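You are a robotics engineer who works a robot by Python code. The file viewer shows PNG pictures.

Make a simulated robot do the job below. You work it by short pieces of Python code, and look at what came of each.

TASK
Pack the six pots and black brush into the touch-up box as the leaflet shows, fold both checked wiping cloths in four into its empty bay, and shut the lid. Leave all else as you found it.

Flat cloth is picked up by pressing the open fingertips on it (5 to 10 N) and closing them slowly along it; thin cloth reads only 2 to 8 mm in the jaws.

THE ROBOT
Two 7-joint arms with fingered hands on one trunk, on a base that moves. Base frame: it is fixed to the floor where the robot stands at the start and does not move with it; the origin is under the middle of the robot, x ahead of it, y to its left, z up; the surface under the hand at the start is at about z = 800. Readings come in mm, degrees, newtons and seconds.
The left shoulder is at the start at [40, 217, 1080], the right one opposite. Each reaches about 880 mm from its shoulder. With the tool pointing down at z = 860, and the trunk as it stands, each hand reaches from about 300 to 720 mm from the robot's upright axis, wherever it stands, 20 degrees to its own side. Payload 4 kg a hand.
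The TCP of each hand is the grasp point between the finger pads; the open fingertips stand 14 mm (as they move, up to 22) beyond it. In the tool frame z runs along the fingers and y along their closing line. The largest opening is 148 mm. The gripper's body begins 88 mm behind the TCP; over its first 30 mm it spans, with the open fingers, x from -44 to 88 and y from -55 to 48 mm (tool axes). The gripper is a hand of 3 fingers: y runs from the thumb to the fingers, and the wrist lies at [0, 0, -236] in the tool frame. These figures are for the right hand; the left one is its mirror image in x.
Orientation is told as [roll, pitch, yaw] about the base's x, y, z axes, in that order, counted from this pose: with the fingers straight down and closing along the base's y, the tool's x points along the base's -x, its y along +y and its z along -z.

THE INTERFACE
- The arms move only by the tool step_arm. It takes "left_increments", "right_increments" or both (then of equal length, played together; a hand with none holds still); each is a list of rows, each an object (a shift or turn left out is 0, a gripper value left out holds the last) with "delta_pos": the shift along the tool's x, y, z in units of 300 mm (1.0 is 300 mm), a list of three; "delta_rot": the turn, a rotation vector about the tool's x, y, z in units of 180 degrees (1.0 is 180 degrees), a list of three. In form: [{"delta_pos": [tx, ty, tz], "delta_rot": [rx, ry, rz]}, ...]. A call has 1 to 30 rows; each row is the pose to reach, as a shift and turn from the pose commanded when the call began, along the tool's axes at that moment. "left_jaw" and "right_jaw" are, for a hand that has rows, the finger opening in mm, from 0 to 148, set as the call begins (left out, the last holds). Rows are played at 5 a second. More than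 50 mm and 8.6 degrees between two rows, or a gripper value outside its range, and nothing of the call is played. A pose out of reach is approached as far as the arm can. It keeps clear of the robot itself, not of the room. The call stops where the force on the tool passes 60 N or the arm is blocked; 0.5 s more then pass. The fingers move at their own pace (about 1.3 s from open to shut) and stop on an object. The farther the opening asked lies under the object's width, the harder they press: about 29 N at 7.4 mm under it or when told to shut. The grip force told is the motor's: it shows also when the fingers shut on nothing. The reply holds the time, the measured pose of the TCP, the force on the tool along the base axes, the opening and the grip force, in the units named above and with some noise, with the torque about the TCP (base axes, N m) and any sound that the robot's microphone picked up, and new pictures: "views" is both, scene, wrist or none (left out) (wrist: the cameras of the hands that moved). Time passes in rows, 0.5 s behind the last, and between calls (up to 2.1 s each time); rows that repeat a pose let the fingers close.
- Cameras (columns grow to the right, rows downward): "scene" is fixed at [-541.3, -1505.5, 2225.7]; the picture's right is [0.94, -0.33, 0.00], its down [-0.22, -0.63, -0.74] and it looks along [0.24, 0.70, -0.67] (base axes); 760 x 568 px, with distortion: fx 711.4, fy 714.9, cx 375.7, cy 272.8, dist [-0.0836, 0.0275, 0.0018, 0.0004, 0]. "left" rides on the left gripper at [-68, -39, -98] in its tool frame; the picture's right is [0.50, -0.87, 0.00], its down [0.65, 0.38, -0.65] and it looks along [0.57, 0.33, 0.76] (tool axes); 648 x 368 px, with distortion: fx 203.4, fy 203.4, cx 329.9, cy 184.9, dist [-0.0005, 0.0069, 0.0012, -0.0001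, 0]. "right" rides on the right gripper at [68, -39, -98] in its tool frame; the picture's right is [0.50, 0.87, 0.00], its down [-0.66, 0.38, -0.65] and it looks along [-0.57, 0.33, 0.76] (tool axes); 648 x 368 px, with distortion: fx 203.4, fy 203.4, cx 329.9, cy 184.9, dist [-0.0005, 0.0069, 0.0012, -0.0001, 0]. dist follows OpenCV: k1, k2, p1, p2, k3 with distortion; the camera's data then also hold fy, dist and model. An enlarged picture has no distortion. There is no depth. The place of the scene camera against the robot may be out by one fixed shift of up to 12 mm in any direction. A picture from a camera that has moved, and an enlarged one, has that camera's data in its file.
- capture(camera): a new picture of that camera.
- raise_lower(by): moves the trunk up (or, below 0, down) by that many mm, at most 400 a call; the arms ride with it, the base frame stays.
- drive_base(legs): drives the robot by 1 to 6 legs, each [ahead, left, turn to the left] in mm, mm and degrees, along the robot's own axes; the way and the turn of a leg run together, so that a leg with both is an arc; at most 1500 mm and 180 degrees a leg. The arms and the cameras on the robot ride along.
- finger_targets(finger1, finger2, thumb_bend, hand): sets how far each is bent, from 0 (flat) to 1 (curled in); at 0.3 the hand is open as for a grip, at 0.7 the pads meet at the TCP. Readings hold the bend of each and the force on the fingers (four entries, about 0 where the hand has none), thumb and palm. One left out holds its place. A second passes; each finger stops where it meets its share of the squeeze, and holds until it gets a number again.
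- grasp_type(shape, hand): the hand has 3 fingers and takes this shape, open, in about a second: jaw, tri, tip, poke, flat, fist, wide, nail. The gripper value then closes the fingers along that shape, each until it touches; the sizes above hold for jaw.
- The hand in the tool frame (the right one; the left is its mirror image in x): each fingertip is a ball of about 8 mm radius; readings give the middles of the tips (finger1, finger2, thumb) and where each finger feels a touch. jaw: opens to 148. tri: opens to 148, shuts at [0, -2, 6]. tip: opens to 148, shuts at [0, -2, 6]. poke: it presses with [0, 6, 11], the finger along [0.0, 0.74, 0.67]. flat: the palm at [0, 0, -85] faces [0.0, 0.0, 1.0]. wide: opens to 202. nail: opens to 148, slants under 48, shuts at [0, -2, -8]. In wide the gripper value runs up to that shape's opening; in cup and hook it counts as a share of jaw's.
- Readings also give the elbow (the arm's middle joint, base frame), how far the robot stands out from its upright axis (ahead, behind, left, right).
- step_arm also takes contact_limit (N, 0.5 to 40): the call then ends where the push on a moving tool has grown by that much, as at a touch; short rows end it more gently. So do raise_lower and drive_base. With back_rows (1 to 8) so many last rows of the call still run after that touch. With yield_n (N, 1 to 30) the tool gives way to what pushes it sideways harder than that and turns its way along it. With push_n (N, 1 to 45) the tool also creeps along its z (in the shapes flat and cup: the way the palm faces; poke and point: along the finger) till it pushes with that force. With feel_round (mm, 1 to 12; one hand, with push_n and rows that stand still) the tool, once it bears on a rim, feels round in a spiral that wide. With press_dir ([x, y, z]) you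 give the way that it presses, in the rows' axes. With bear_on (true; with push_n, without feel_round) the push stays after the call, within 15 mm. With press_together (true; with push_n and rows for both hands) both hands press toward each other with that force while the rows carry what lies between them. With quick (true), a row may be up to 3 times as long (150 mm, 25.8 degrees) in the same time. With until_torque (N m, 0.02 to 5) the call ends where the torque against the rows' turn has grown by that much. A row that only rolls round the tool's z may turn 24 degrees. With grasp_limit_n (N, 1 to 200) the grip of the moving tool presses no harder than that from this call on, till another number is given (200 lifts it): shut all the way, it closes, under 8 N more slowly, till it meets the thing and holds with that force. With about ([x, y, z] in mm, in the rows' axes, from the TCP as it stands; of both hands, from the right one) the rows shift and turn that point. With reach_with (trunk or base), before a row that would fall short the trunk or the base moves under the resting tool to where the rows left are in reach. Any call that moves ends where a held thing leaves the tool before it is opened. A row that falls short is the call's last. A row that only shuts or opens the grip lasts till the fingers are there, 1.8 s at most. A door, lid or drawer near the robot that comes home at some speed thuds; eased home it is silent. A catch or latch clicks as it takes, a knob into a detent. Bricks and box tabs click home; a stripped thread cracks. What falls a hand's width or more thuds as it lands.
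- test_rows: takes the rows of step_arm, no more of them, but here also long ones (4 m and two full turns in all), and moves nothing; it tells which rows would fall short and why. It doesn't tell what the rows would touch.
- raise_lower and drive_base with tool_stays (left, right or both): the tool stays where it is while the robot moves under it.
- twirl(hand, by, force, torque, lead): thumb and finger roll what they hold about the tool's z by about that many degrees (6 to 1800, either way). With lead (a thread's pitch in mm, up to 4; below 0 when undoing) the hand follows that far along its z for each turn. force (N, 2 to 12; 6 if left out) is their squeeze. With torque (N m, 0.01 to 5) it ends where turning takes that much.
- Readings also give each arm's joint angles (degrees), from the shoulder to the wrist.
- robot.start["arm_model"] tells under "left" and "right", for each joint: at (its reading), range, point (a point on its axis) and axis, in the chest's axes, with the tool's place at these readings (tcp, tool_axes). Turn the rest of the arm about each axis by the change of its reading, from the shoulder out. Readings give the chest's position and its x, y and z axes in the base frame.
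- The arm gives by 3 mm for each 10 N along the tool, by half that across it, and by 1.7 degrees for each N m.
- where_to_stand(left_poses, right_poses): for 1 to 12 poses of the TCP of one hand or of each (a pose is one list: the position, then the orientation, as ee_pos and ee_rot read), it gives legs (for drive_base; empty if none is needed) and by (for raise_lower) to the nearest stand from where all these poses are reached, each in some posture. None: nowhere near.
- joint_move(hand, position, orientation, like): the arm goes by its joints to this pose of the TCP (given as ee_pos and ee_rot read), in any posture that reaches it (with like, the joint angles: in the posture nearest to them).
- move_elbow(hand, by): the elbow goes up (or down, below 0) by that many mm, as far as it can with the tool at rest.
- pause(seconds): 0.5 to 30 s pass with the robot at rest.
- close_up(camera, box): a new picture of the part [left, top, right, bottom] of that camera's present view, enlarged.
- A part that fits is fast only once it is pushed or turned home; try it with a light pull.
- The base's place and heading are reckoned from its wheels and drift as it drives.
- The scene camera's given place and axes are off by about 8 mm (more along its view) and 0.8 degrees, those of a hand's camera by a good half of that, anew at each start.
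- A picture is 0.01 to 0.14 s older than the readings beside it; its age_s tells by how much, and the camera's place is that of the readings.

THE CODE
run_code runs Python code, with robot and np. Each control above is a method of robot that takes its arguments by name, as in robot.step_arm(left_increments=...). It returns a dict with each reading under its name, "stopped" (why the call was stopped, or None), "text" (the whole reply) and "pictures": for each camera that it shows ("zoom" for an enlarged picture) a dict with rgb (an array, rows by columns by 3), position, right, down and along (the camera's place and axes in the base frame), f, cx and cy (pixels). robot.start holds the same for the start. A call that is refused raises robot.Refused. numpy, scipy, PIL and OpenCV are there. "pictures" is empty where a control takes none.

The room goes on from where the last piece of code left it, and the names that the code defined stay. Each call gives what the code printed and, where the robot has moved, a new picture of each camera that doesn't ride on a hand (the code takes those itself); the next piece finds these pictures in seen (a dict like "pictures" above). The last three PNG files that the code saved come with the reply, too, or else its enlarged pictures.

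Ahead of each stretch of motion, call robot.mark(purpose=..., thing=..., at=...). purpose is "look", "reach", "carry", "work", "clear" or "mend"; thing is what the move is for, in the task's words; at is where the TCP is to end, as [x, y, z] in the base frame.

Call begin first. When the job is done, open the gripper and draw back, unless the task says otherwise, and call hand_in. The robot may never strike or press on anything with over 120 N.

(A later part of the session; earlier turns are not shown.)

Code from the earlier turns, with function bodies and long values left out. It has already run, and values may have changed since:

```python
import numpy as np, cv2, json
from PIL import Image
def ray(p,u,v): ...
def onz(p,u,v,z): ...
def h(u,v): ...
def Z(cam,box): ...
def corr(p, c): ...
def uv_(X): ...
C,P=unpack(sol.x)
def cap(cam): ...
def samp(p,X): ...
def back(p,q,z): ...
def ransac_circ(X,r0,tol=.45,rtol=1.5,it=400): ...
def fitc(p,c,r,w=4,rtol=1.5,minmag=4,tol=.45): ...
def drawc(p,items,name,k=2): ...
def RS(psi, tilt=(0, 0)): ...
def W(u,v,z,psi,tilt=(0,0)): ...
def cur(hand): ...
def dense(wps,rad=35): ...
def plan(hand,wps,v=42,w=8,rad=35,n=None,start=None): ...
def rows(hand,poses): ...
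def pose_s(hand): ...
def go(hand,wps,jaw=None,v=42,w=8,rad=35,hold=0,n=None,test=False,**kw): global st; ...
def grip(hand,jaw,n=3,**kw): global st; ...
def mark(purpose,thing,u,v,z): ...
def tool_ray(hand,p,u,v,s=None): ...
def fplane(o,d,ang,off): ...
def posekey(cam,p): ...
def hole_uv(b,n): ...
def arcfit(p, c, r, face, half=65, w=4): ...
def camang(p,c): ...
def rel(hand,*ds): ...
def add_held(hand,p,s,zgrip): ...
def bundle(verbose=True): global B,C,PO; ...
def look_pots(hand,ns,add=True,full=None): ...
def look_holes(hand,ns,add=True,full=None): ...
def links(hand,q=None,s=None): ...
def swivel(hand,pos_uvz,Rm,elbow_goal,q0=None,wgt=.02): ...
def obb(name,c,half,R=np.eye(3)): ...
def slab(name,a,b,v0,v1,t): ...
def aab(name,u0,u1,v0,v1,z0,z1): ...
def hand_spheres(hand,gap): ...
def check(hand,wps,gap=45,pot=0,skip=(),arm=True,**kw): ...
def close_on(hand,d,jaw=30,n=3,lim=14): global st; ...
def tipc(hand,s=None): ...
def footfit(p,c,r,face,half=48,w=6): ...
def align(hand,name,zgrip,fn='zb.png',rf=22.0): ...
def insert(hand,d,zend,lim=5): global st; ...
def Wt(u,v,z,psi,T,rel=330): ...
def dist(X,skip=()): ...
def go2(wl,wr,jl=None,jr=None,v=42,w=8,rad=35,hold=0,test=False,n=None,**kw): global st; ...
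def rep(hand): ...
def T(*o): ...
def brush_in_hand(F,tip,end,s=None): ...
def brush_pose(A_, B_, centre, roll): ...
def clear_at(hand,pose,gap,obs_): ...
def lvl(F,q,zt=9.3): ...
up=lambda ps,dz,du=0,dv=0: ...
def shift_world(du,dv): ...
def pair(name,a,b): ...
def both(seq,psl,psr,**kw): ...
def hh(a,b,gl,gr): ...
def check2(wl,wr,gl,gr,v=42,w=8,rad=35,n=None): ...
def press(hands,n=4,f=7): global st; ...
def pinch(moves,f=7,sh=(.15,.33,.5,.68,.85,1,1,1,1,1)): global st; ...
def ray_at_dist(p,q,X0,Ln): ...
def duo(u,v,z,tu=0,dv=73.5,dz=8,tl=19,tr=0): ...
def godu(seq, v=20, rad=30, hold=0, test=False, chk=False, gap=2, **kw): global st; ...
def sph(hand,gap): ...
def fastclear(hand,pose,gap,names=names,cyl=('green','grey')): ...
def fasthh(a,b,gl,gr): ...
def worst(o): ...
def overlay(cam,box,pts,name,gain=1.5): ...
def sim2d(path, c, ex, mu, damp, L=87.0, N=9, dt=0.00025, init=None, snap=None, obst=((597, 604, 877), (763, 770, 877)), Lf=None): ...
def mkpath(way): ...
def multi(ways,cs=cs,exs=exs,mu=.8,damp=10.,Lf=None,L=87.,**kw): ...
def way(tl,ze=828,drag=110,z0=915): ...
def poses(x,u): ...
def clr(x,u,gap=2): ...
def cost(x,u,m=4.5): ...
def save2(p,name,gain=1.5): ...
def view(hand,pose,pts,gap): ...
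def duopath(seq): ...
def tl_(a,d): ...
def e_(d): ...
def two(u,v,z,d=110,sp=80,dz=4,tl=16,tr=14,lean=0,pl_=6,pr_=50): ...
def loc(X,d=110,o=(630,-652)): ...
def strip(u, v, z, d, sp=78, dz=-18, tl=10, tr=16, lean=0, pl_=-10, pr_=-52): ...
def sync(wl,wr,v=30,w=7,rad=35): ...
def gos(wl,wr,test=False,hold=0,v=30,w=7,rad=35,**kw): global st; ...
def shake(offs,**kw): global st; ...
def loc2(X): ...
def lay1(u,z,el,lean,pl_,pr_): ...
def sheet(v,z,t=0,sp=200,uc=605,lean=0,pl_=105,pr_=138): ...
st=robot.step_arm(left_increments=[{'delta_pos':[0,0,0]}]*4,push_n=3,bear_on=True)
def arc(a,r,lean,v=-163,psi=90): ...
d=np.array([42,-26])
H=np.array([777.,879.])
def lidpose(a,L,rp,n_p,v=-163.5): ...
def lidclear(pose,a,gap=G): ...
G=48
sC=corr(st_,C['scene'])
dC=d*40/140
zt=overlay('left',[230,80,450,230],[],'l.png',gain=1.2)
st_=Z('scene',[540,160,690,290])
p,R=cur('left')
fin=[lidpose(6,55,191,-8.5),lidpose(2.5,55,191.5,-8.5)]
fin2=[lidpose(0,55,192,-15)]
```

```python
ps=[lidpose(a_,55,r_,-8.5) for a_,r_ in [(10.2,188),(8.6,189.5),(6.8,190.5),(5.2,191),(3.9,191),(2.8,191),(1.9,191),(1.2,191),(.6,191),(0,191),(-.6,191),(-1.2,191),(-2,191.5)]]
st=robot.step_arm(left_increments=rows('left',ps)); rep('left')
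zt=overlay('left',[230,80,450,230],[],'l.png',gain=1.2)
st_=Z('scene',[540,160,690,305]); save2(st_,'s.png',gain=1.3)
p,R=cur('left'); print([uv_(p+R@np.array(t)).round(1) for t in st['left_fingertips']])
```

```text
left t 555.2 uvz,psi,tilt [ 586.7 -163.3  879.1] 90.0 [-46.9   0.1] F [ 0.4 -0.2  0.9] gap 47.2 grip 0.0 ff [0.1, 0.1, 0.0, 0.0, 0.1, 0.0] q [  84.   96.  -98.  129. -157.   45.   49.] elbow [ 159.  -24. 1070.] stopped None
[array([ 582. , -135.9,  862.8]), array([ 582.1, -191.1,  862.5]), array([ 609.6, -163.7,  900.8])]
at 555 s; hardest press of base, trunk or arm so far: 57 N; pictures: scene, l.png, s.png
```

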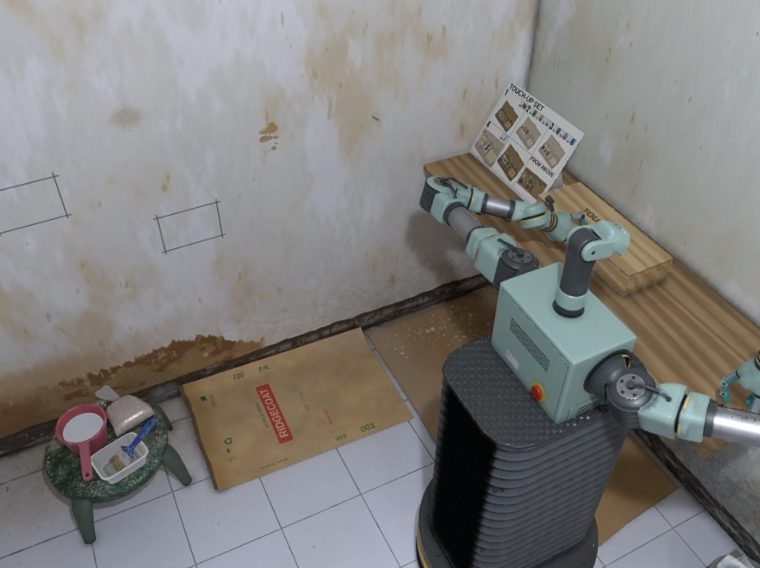

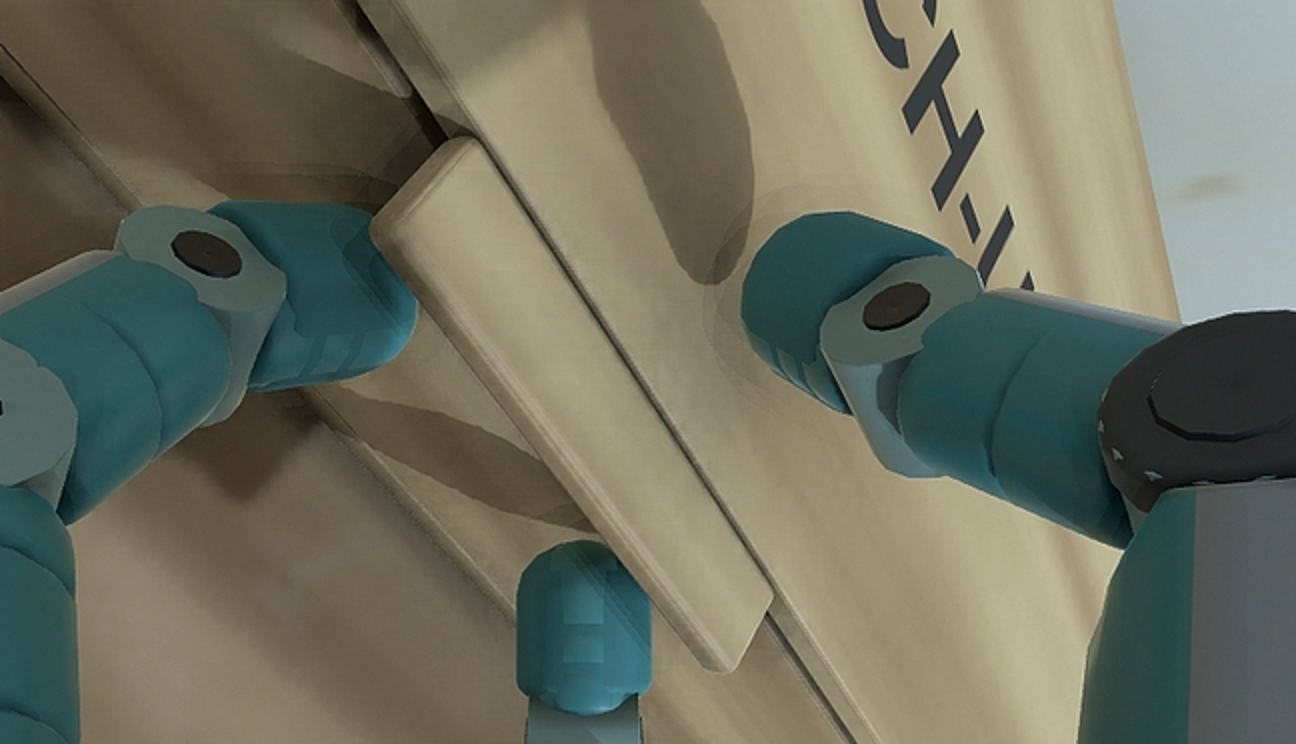

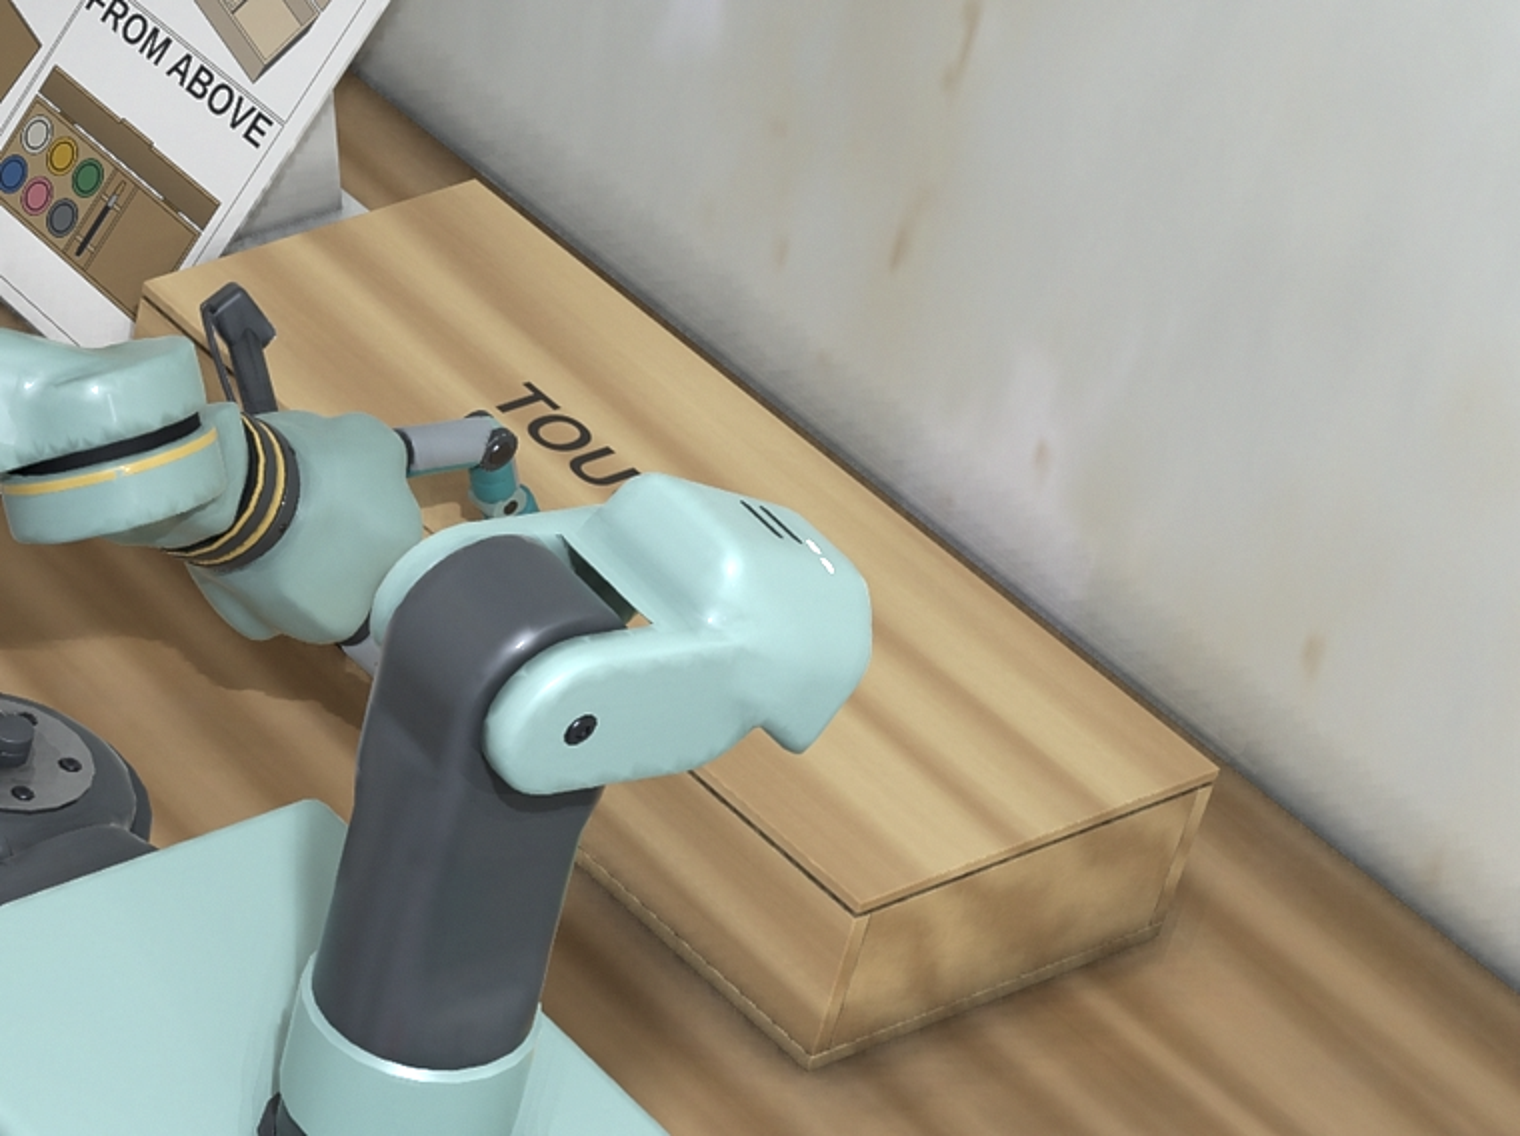

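```python
out=[W(545,-165,882,90,(-51,0)),W(510,-200,960,90,(-28,0))]
go('left',out,v=26,rad=25,test=True)
print([{k:float(x) for k,x in lidclear(p_,0,G).items() if k in('front','shelf')} for p_ in plan('left',out,v=26,rad=25)[:2]])
mark('clear','lid of the touch-up box',510,-200,960)
go('left',out,v=26,rad=25)
pl=cap('left'); save2(pl,'l.png',gain=1.3)
s=Z('scene',[610,245,685,302]); save2(s,'s.png',gain=1.3)
```

```text
7 every row is in reach
left fingertips at the last pose, as now bent (base frame): [[517.0, -106.0, 947.0], [525.0, -162.0, 948.0], [562.0, -129.0, 970.0]]
[{'front': 15.8, 'shelf': 55.2}, {'front': 22.2, 'shelf': 57.8}]
left t 557.0 uvz,psi,tilt [ 510.2 -199.   960.9] 90.1 [-26.9  -0.2] F [0.8 0.9 0.2] gap 48.1 grip 0.0 ff [0.0, 0.0, 0.1, 0.1, 0.0, 0.1] q [  94.   91.  -73.  132. -126.  102.   11.] elbow [ 192.  -30. 1083.] stopped None
at 557 s; hardest press of base, trunk or arm so far: 57 N; pictures: scene, l.png, s.png
```

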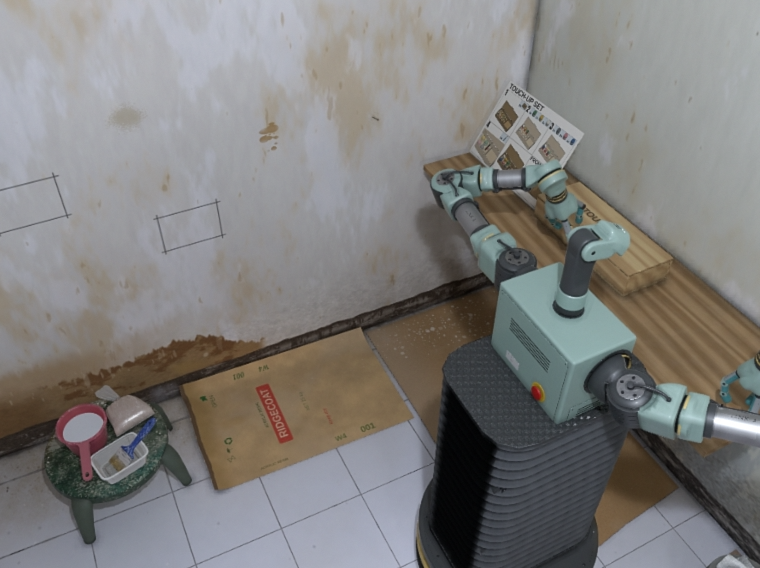

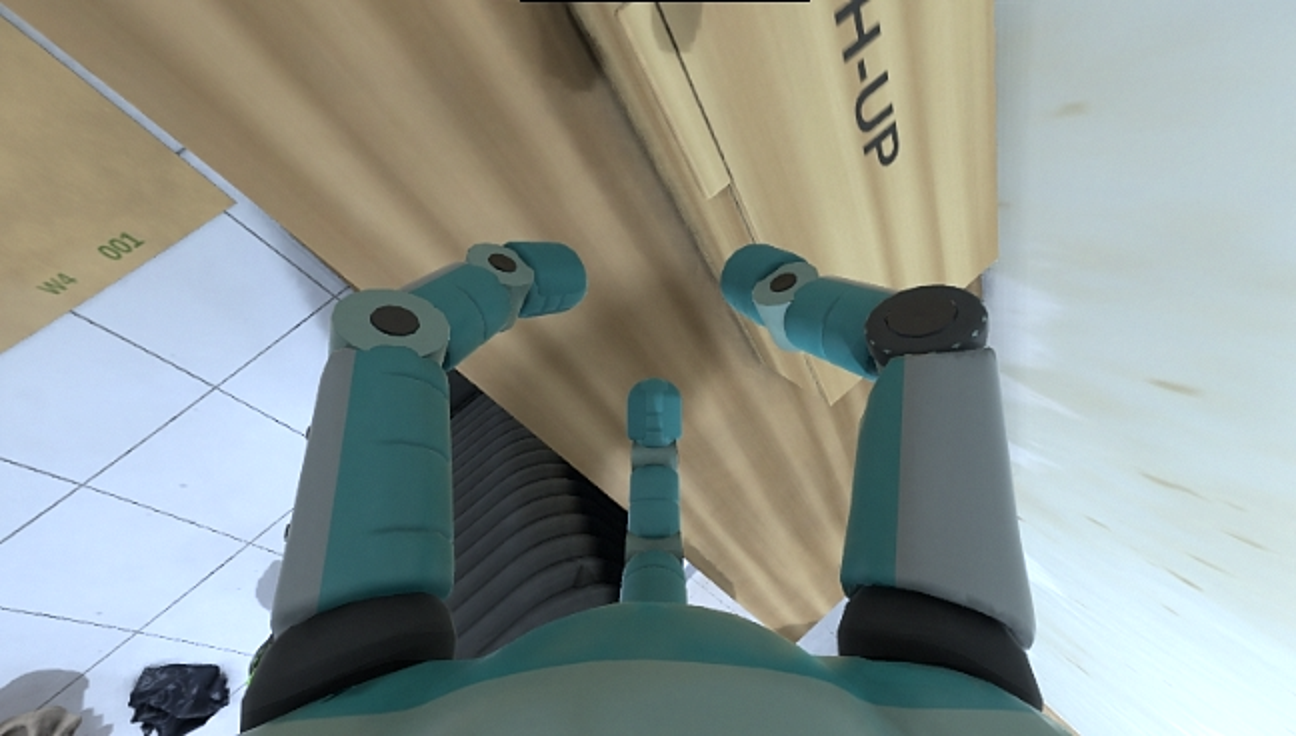

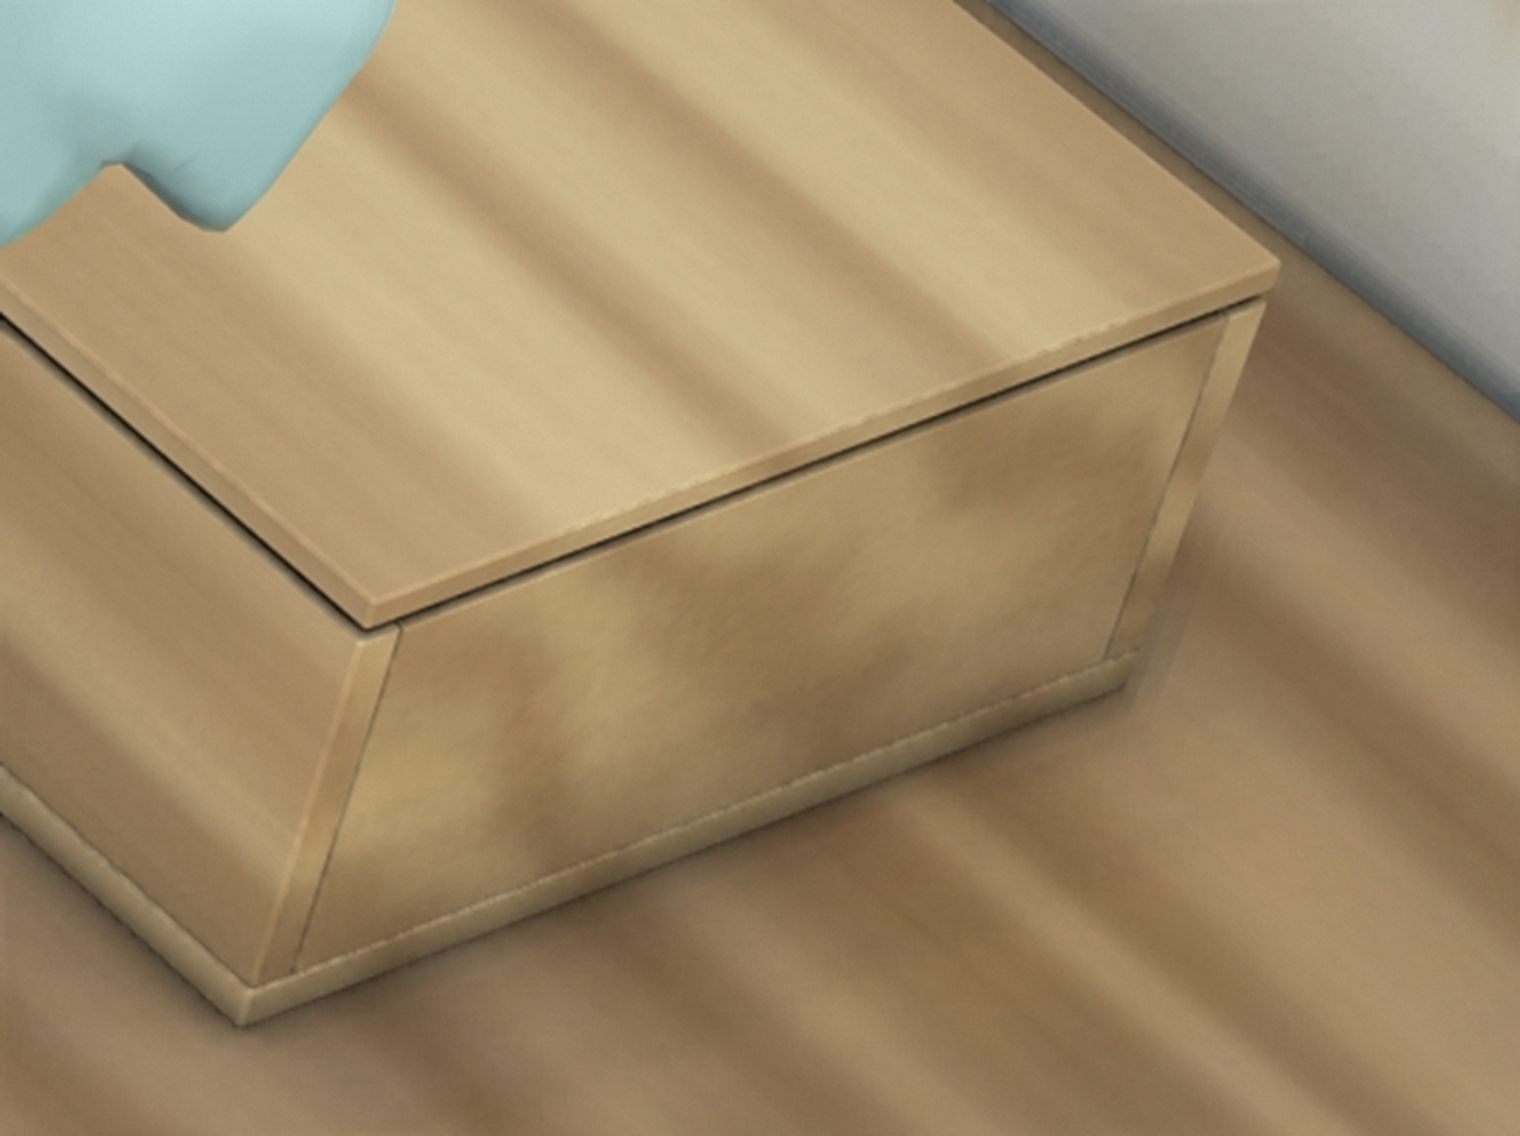

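```python
a=robot.start['pictures']['scene']['rgb']; b=cap('scene')['rgb']
Image.fromarray(np.hstack([a,b]).astype(np.uint8)).save('cmp.png')
dd=cv2.GaussianBlur(np.abs(a.astype(float)-b.astype(float)).mean(2),(0,0),1.0)
Image.fromarray(np.clip(dd*6,0,255).astype(np.uint8)).save('d.png')
print(st['hardest press of base, trunk or arm so far'],st['stops so far'])
```

```text
57 N 1
at 557 s; hardest press of base, trunk or arm so far: 57 N; pictures: cmp.png, d.png
```

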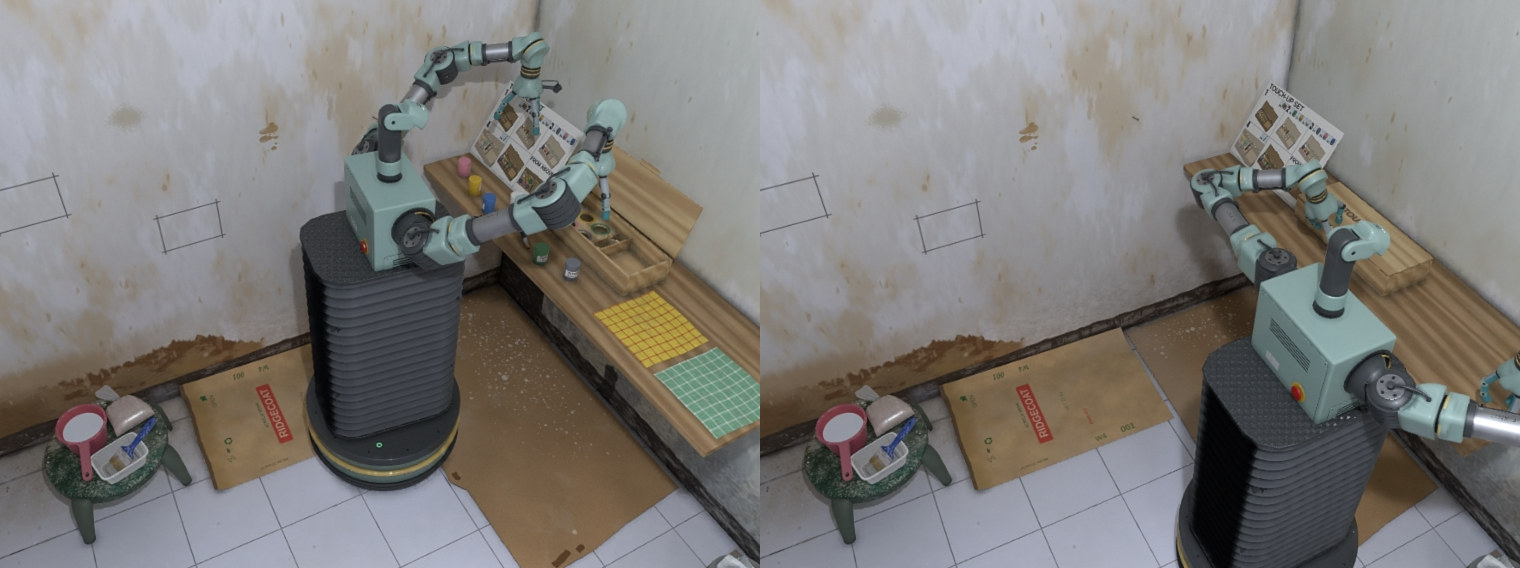

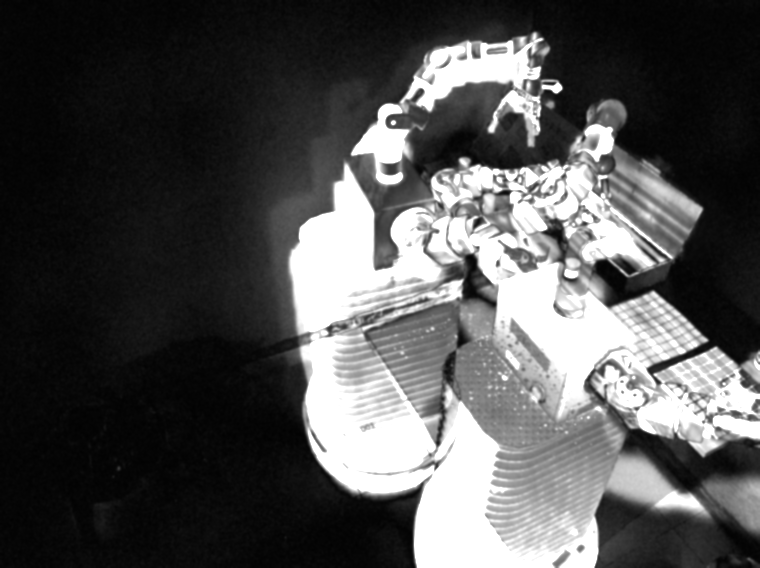

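```python
s=Z('scene',[350,100,400,137]); save2(s,'s.png',gain=1.2)
o,dv=ray(corr(cap('scene'),C['scene']),375.5,118); o=uv_(o); dv=uv_(dv); print((o+dv*(548-o[1])/dv[1]).round())
```

```text
[ 238.  548. 1007.]
at 557 s; hardest press of base, trunk or arm so far: 57 N; pictures: s.png
```

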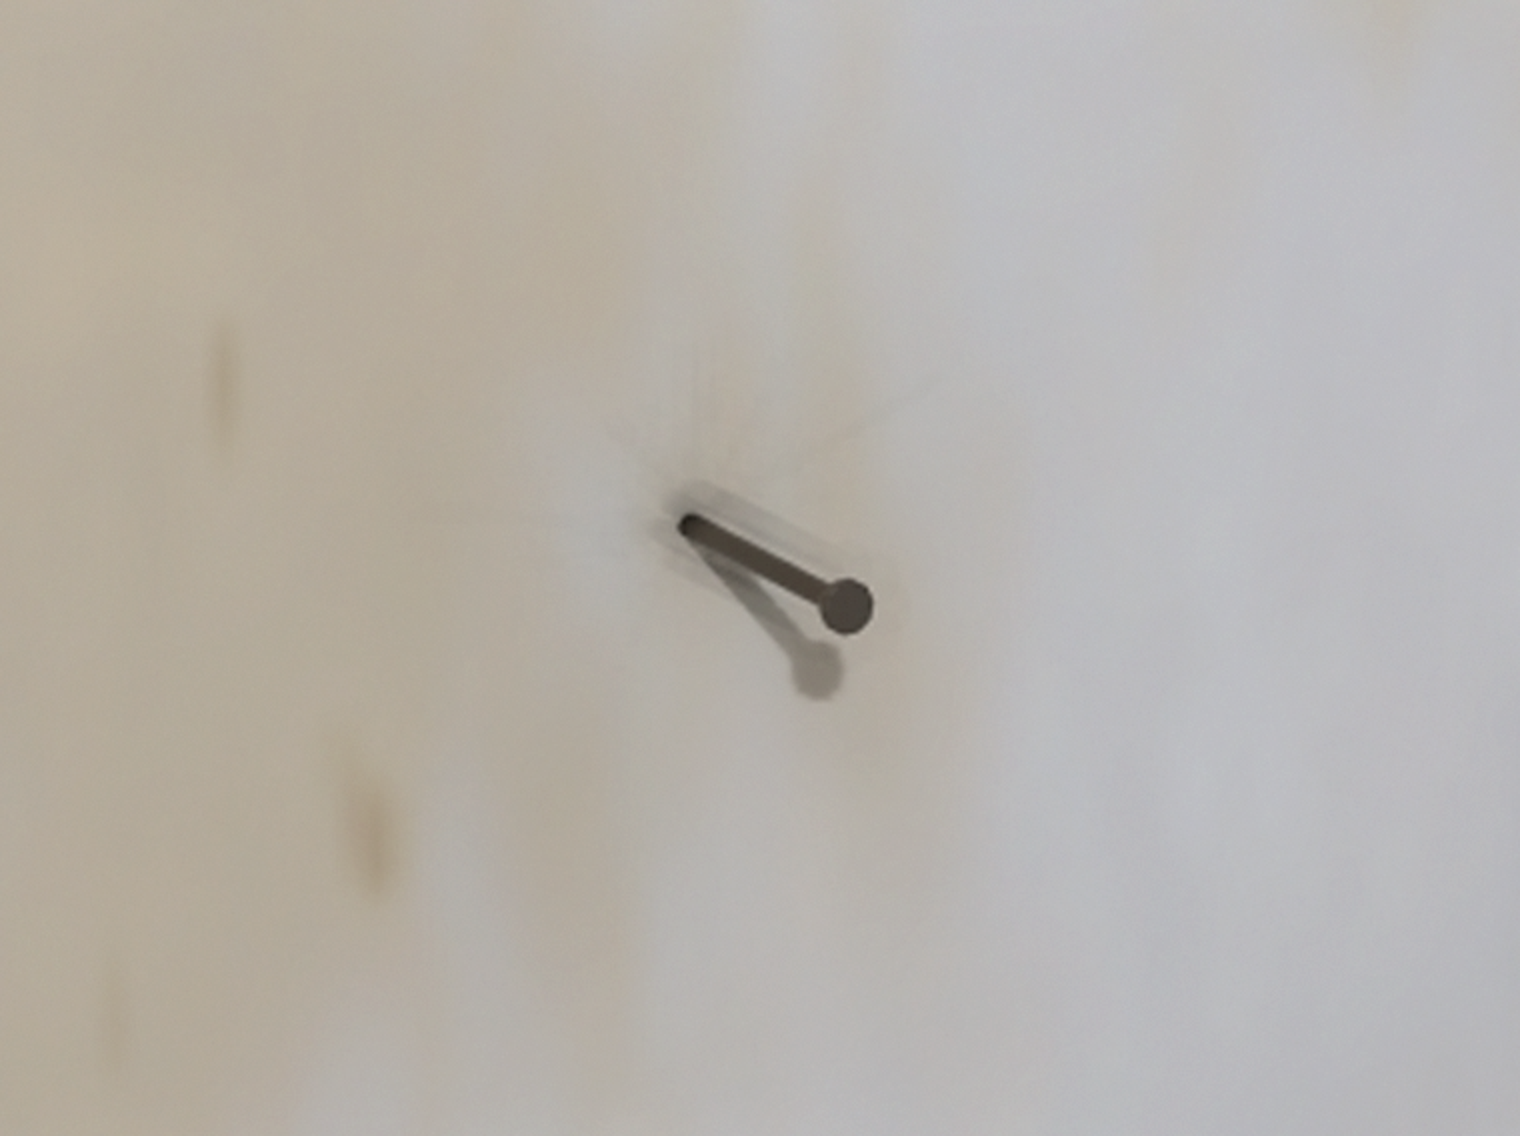

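Request:
hand_in()

```text
Handed in.
```

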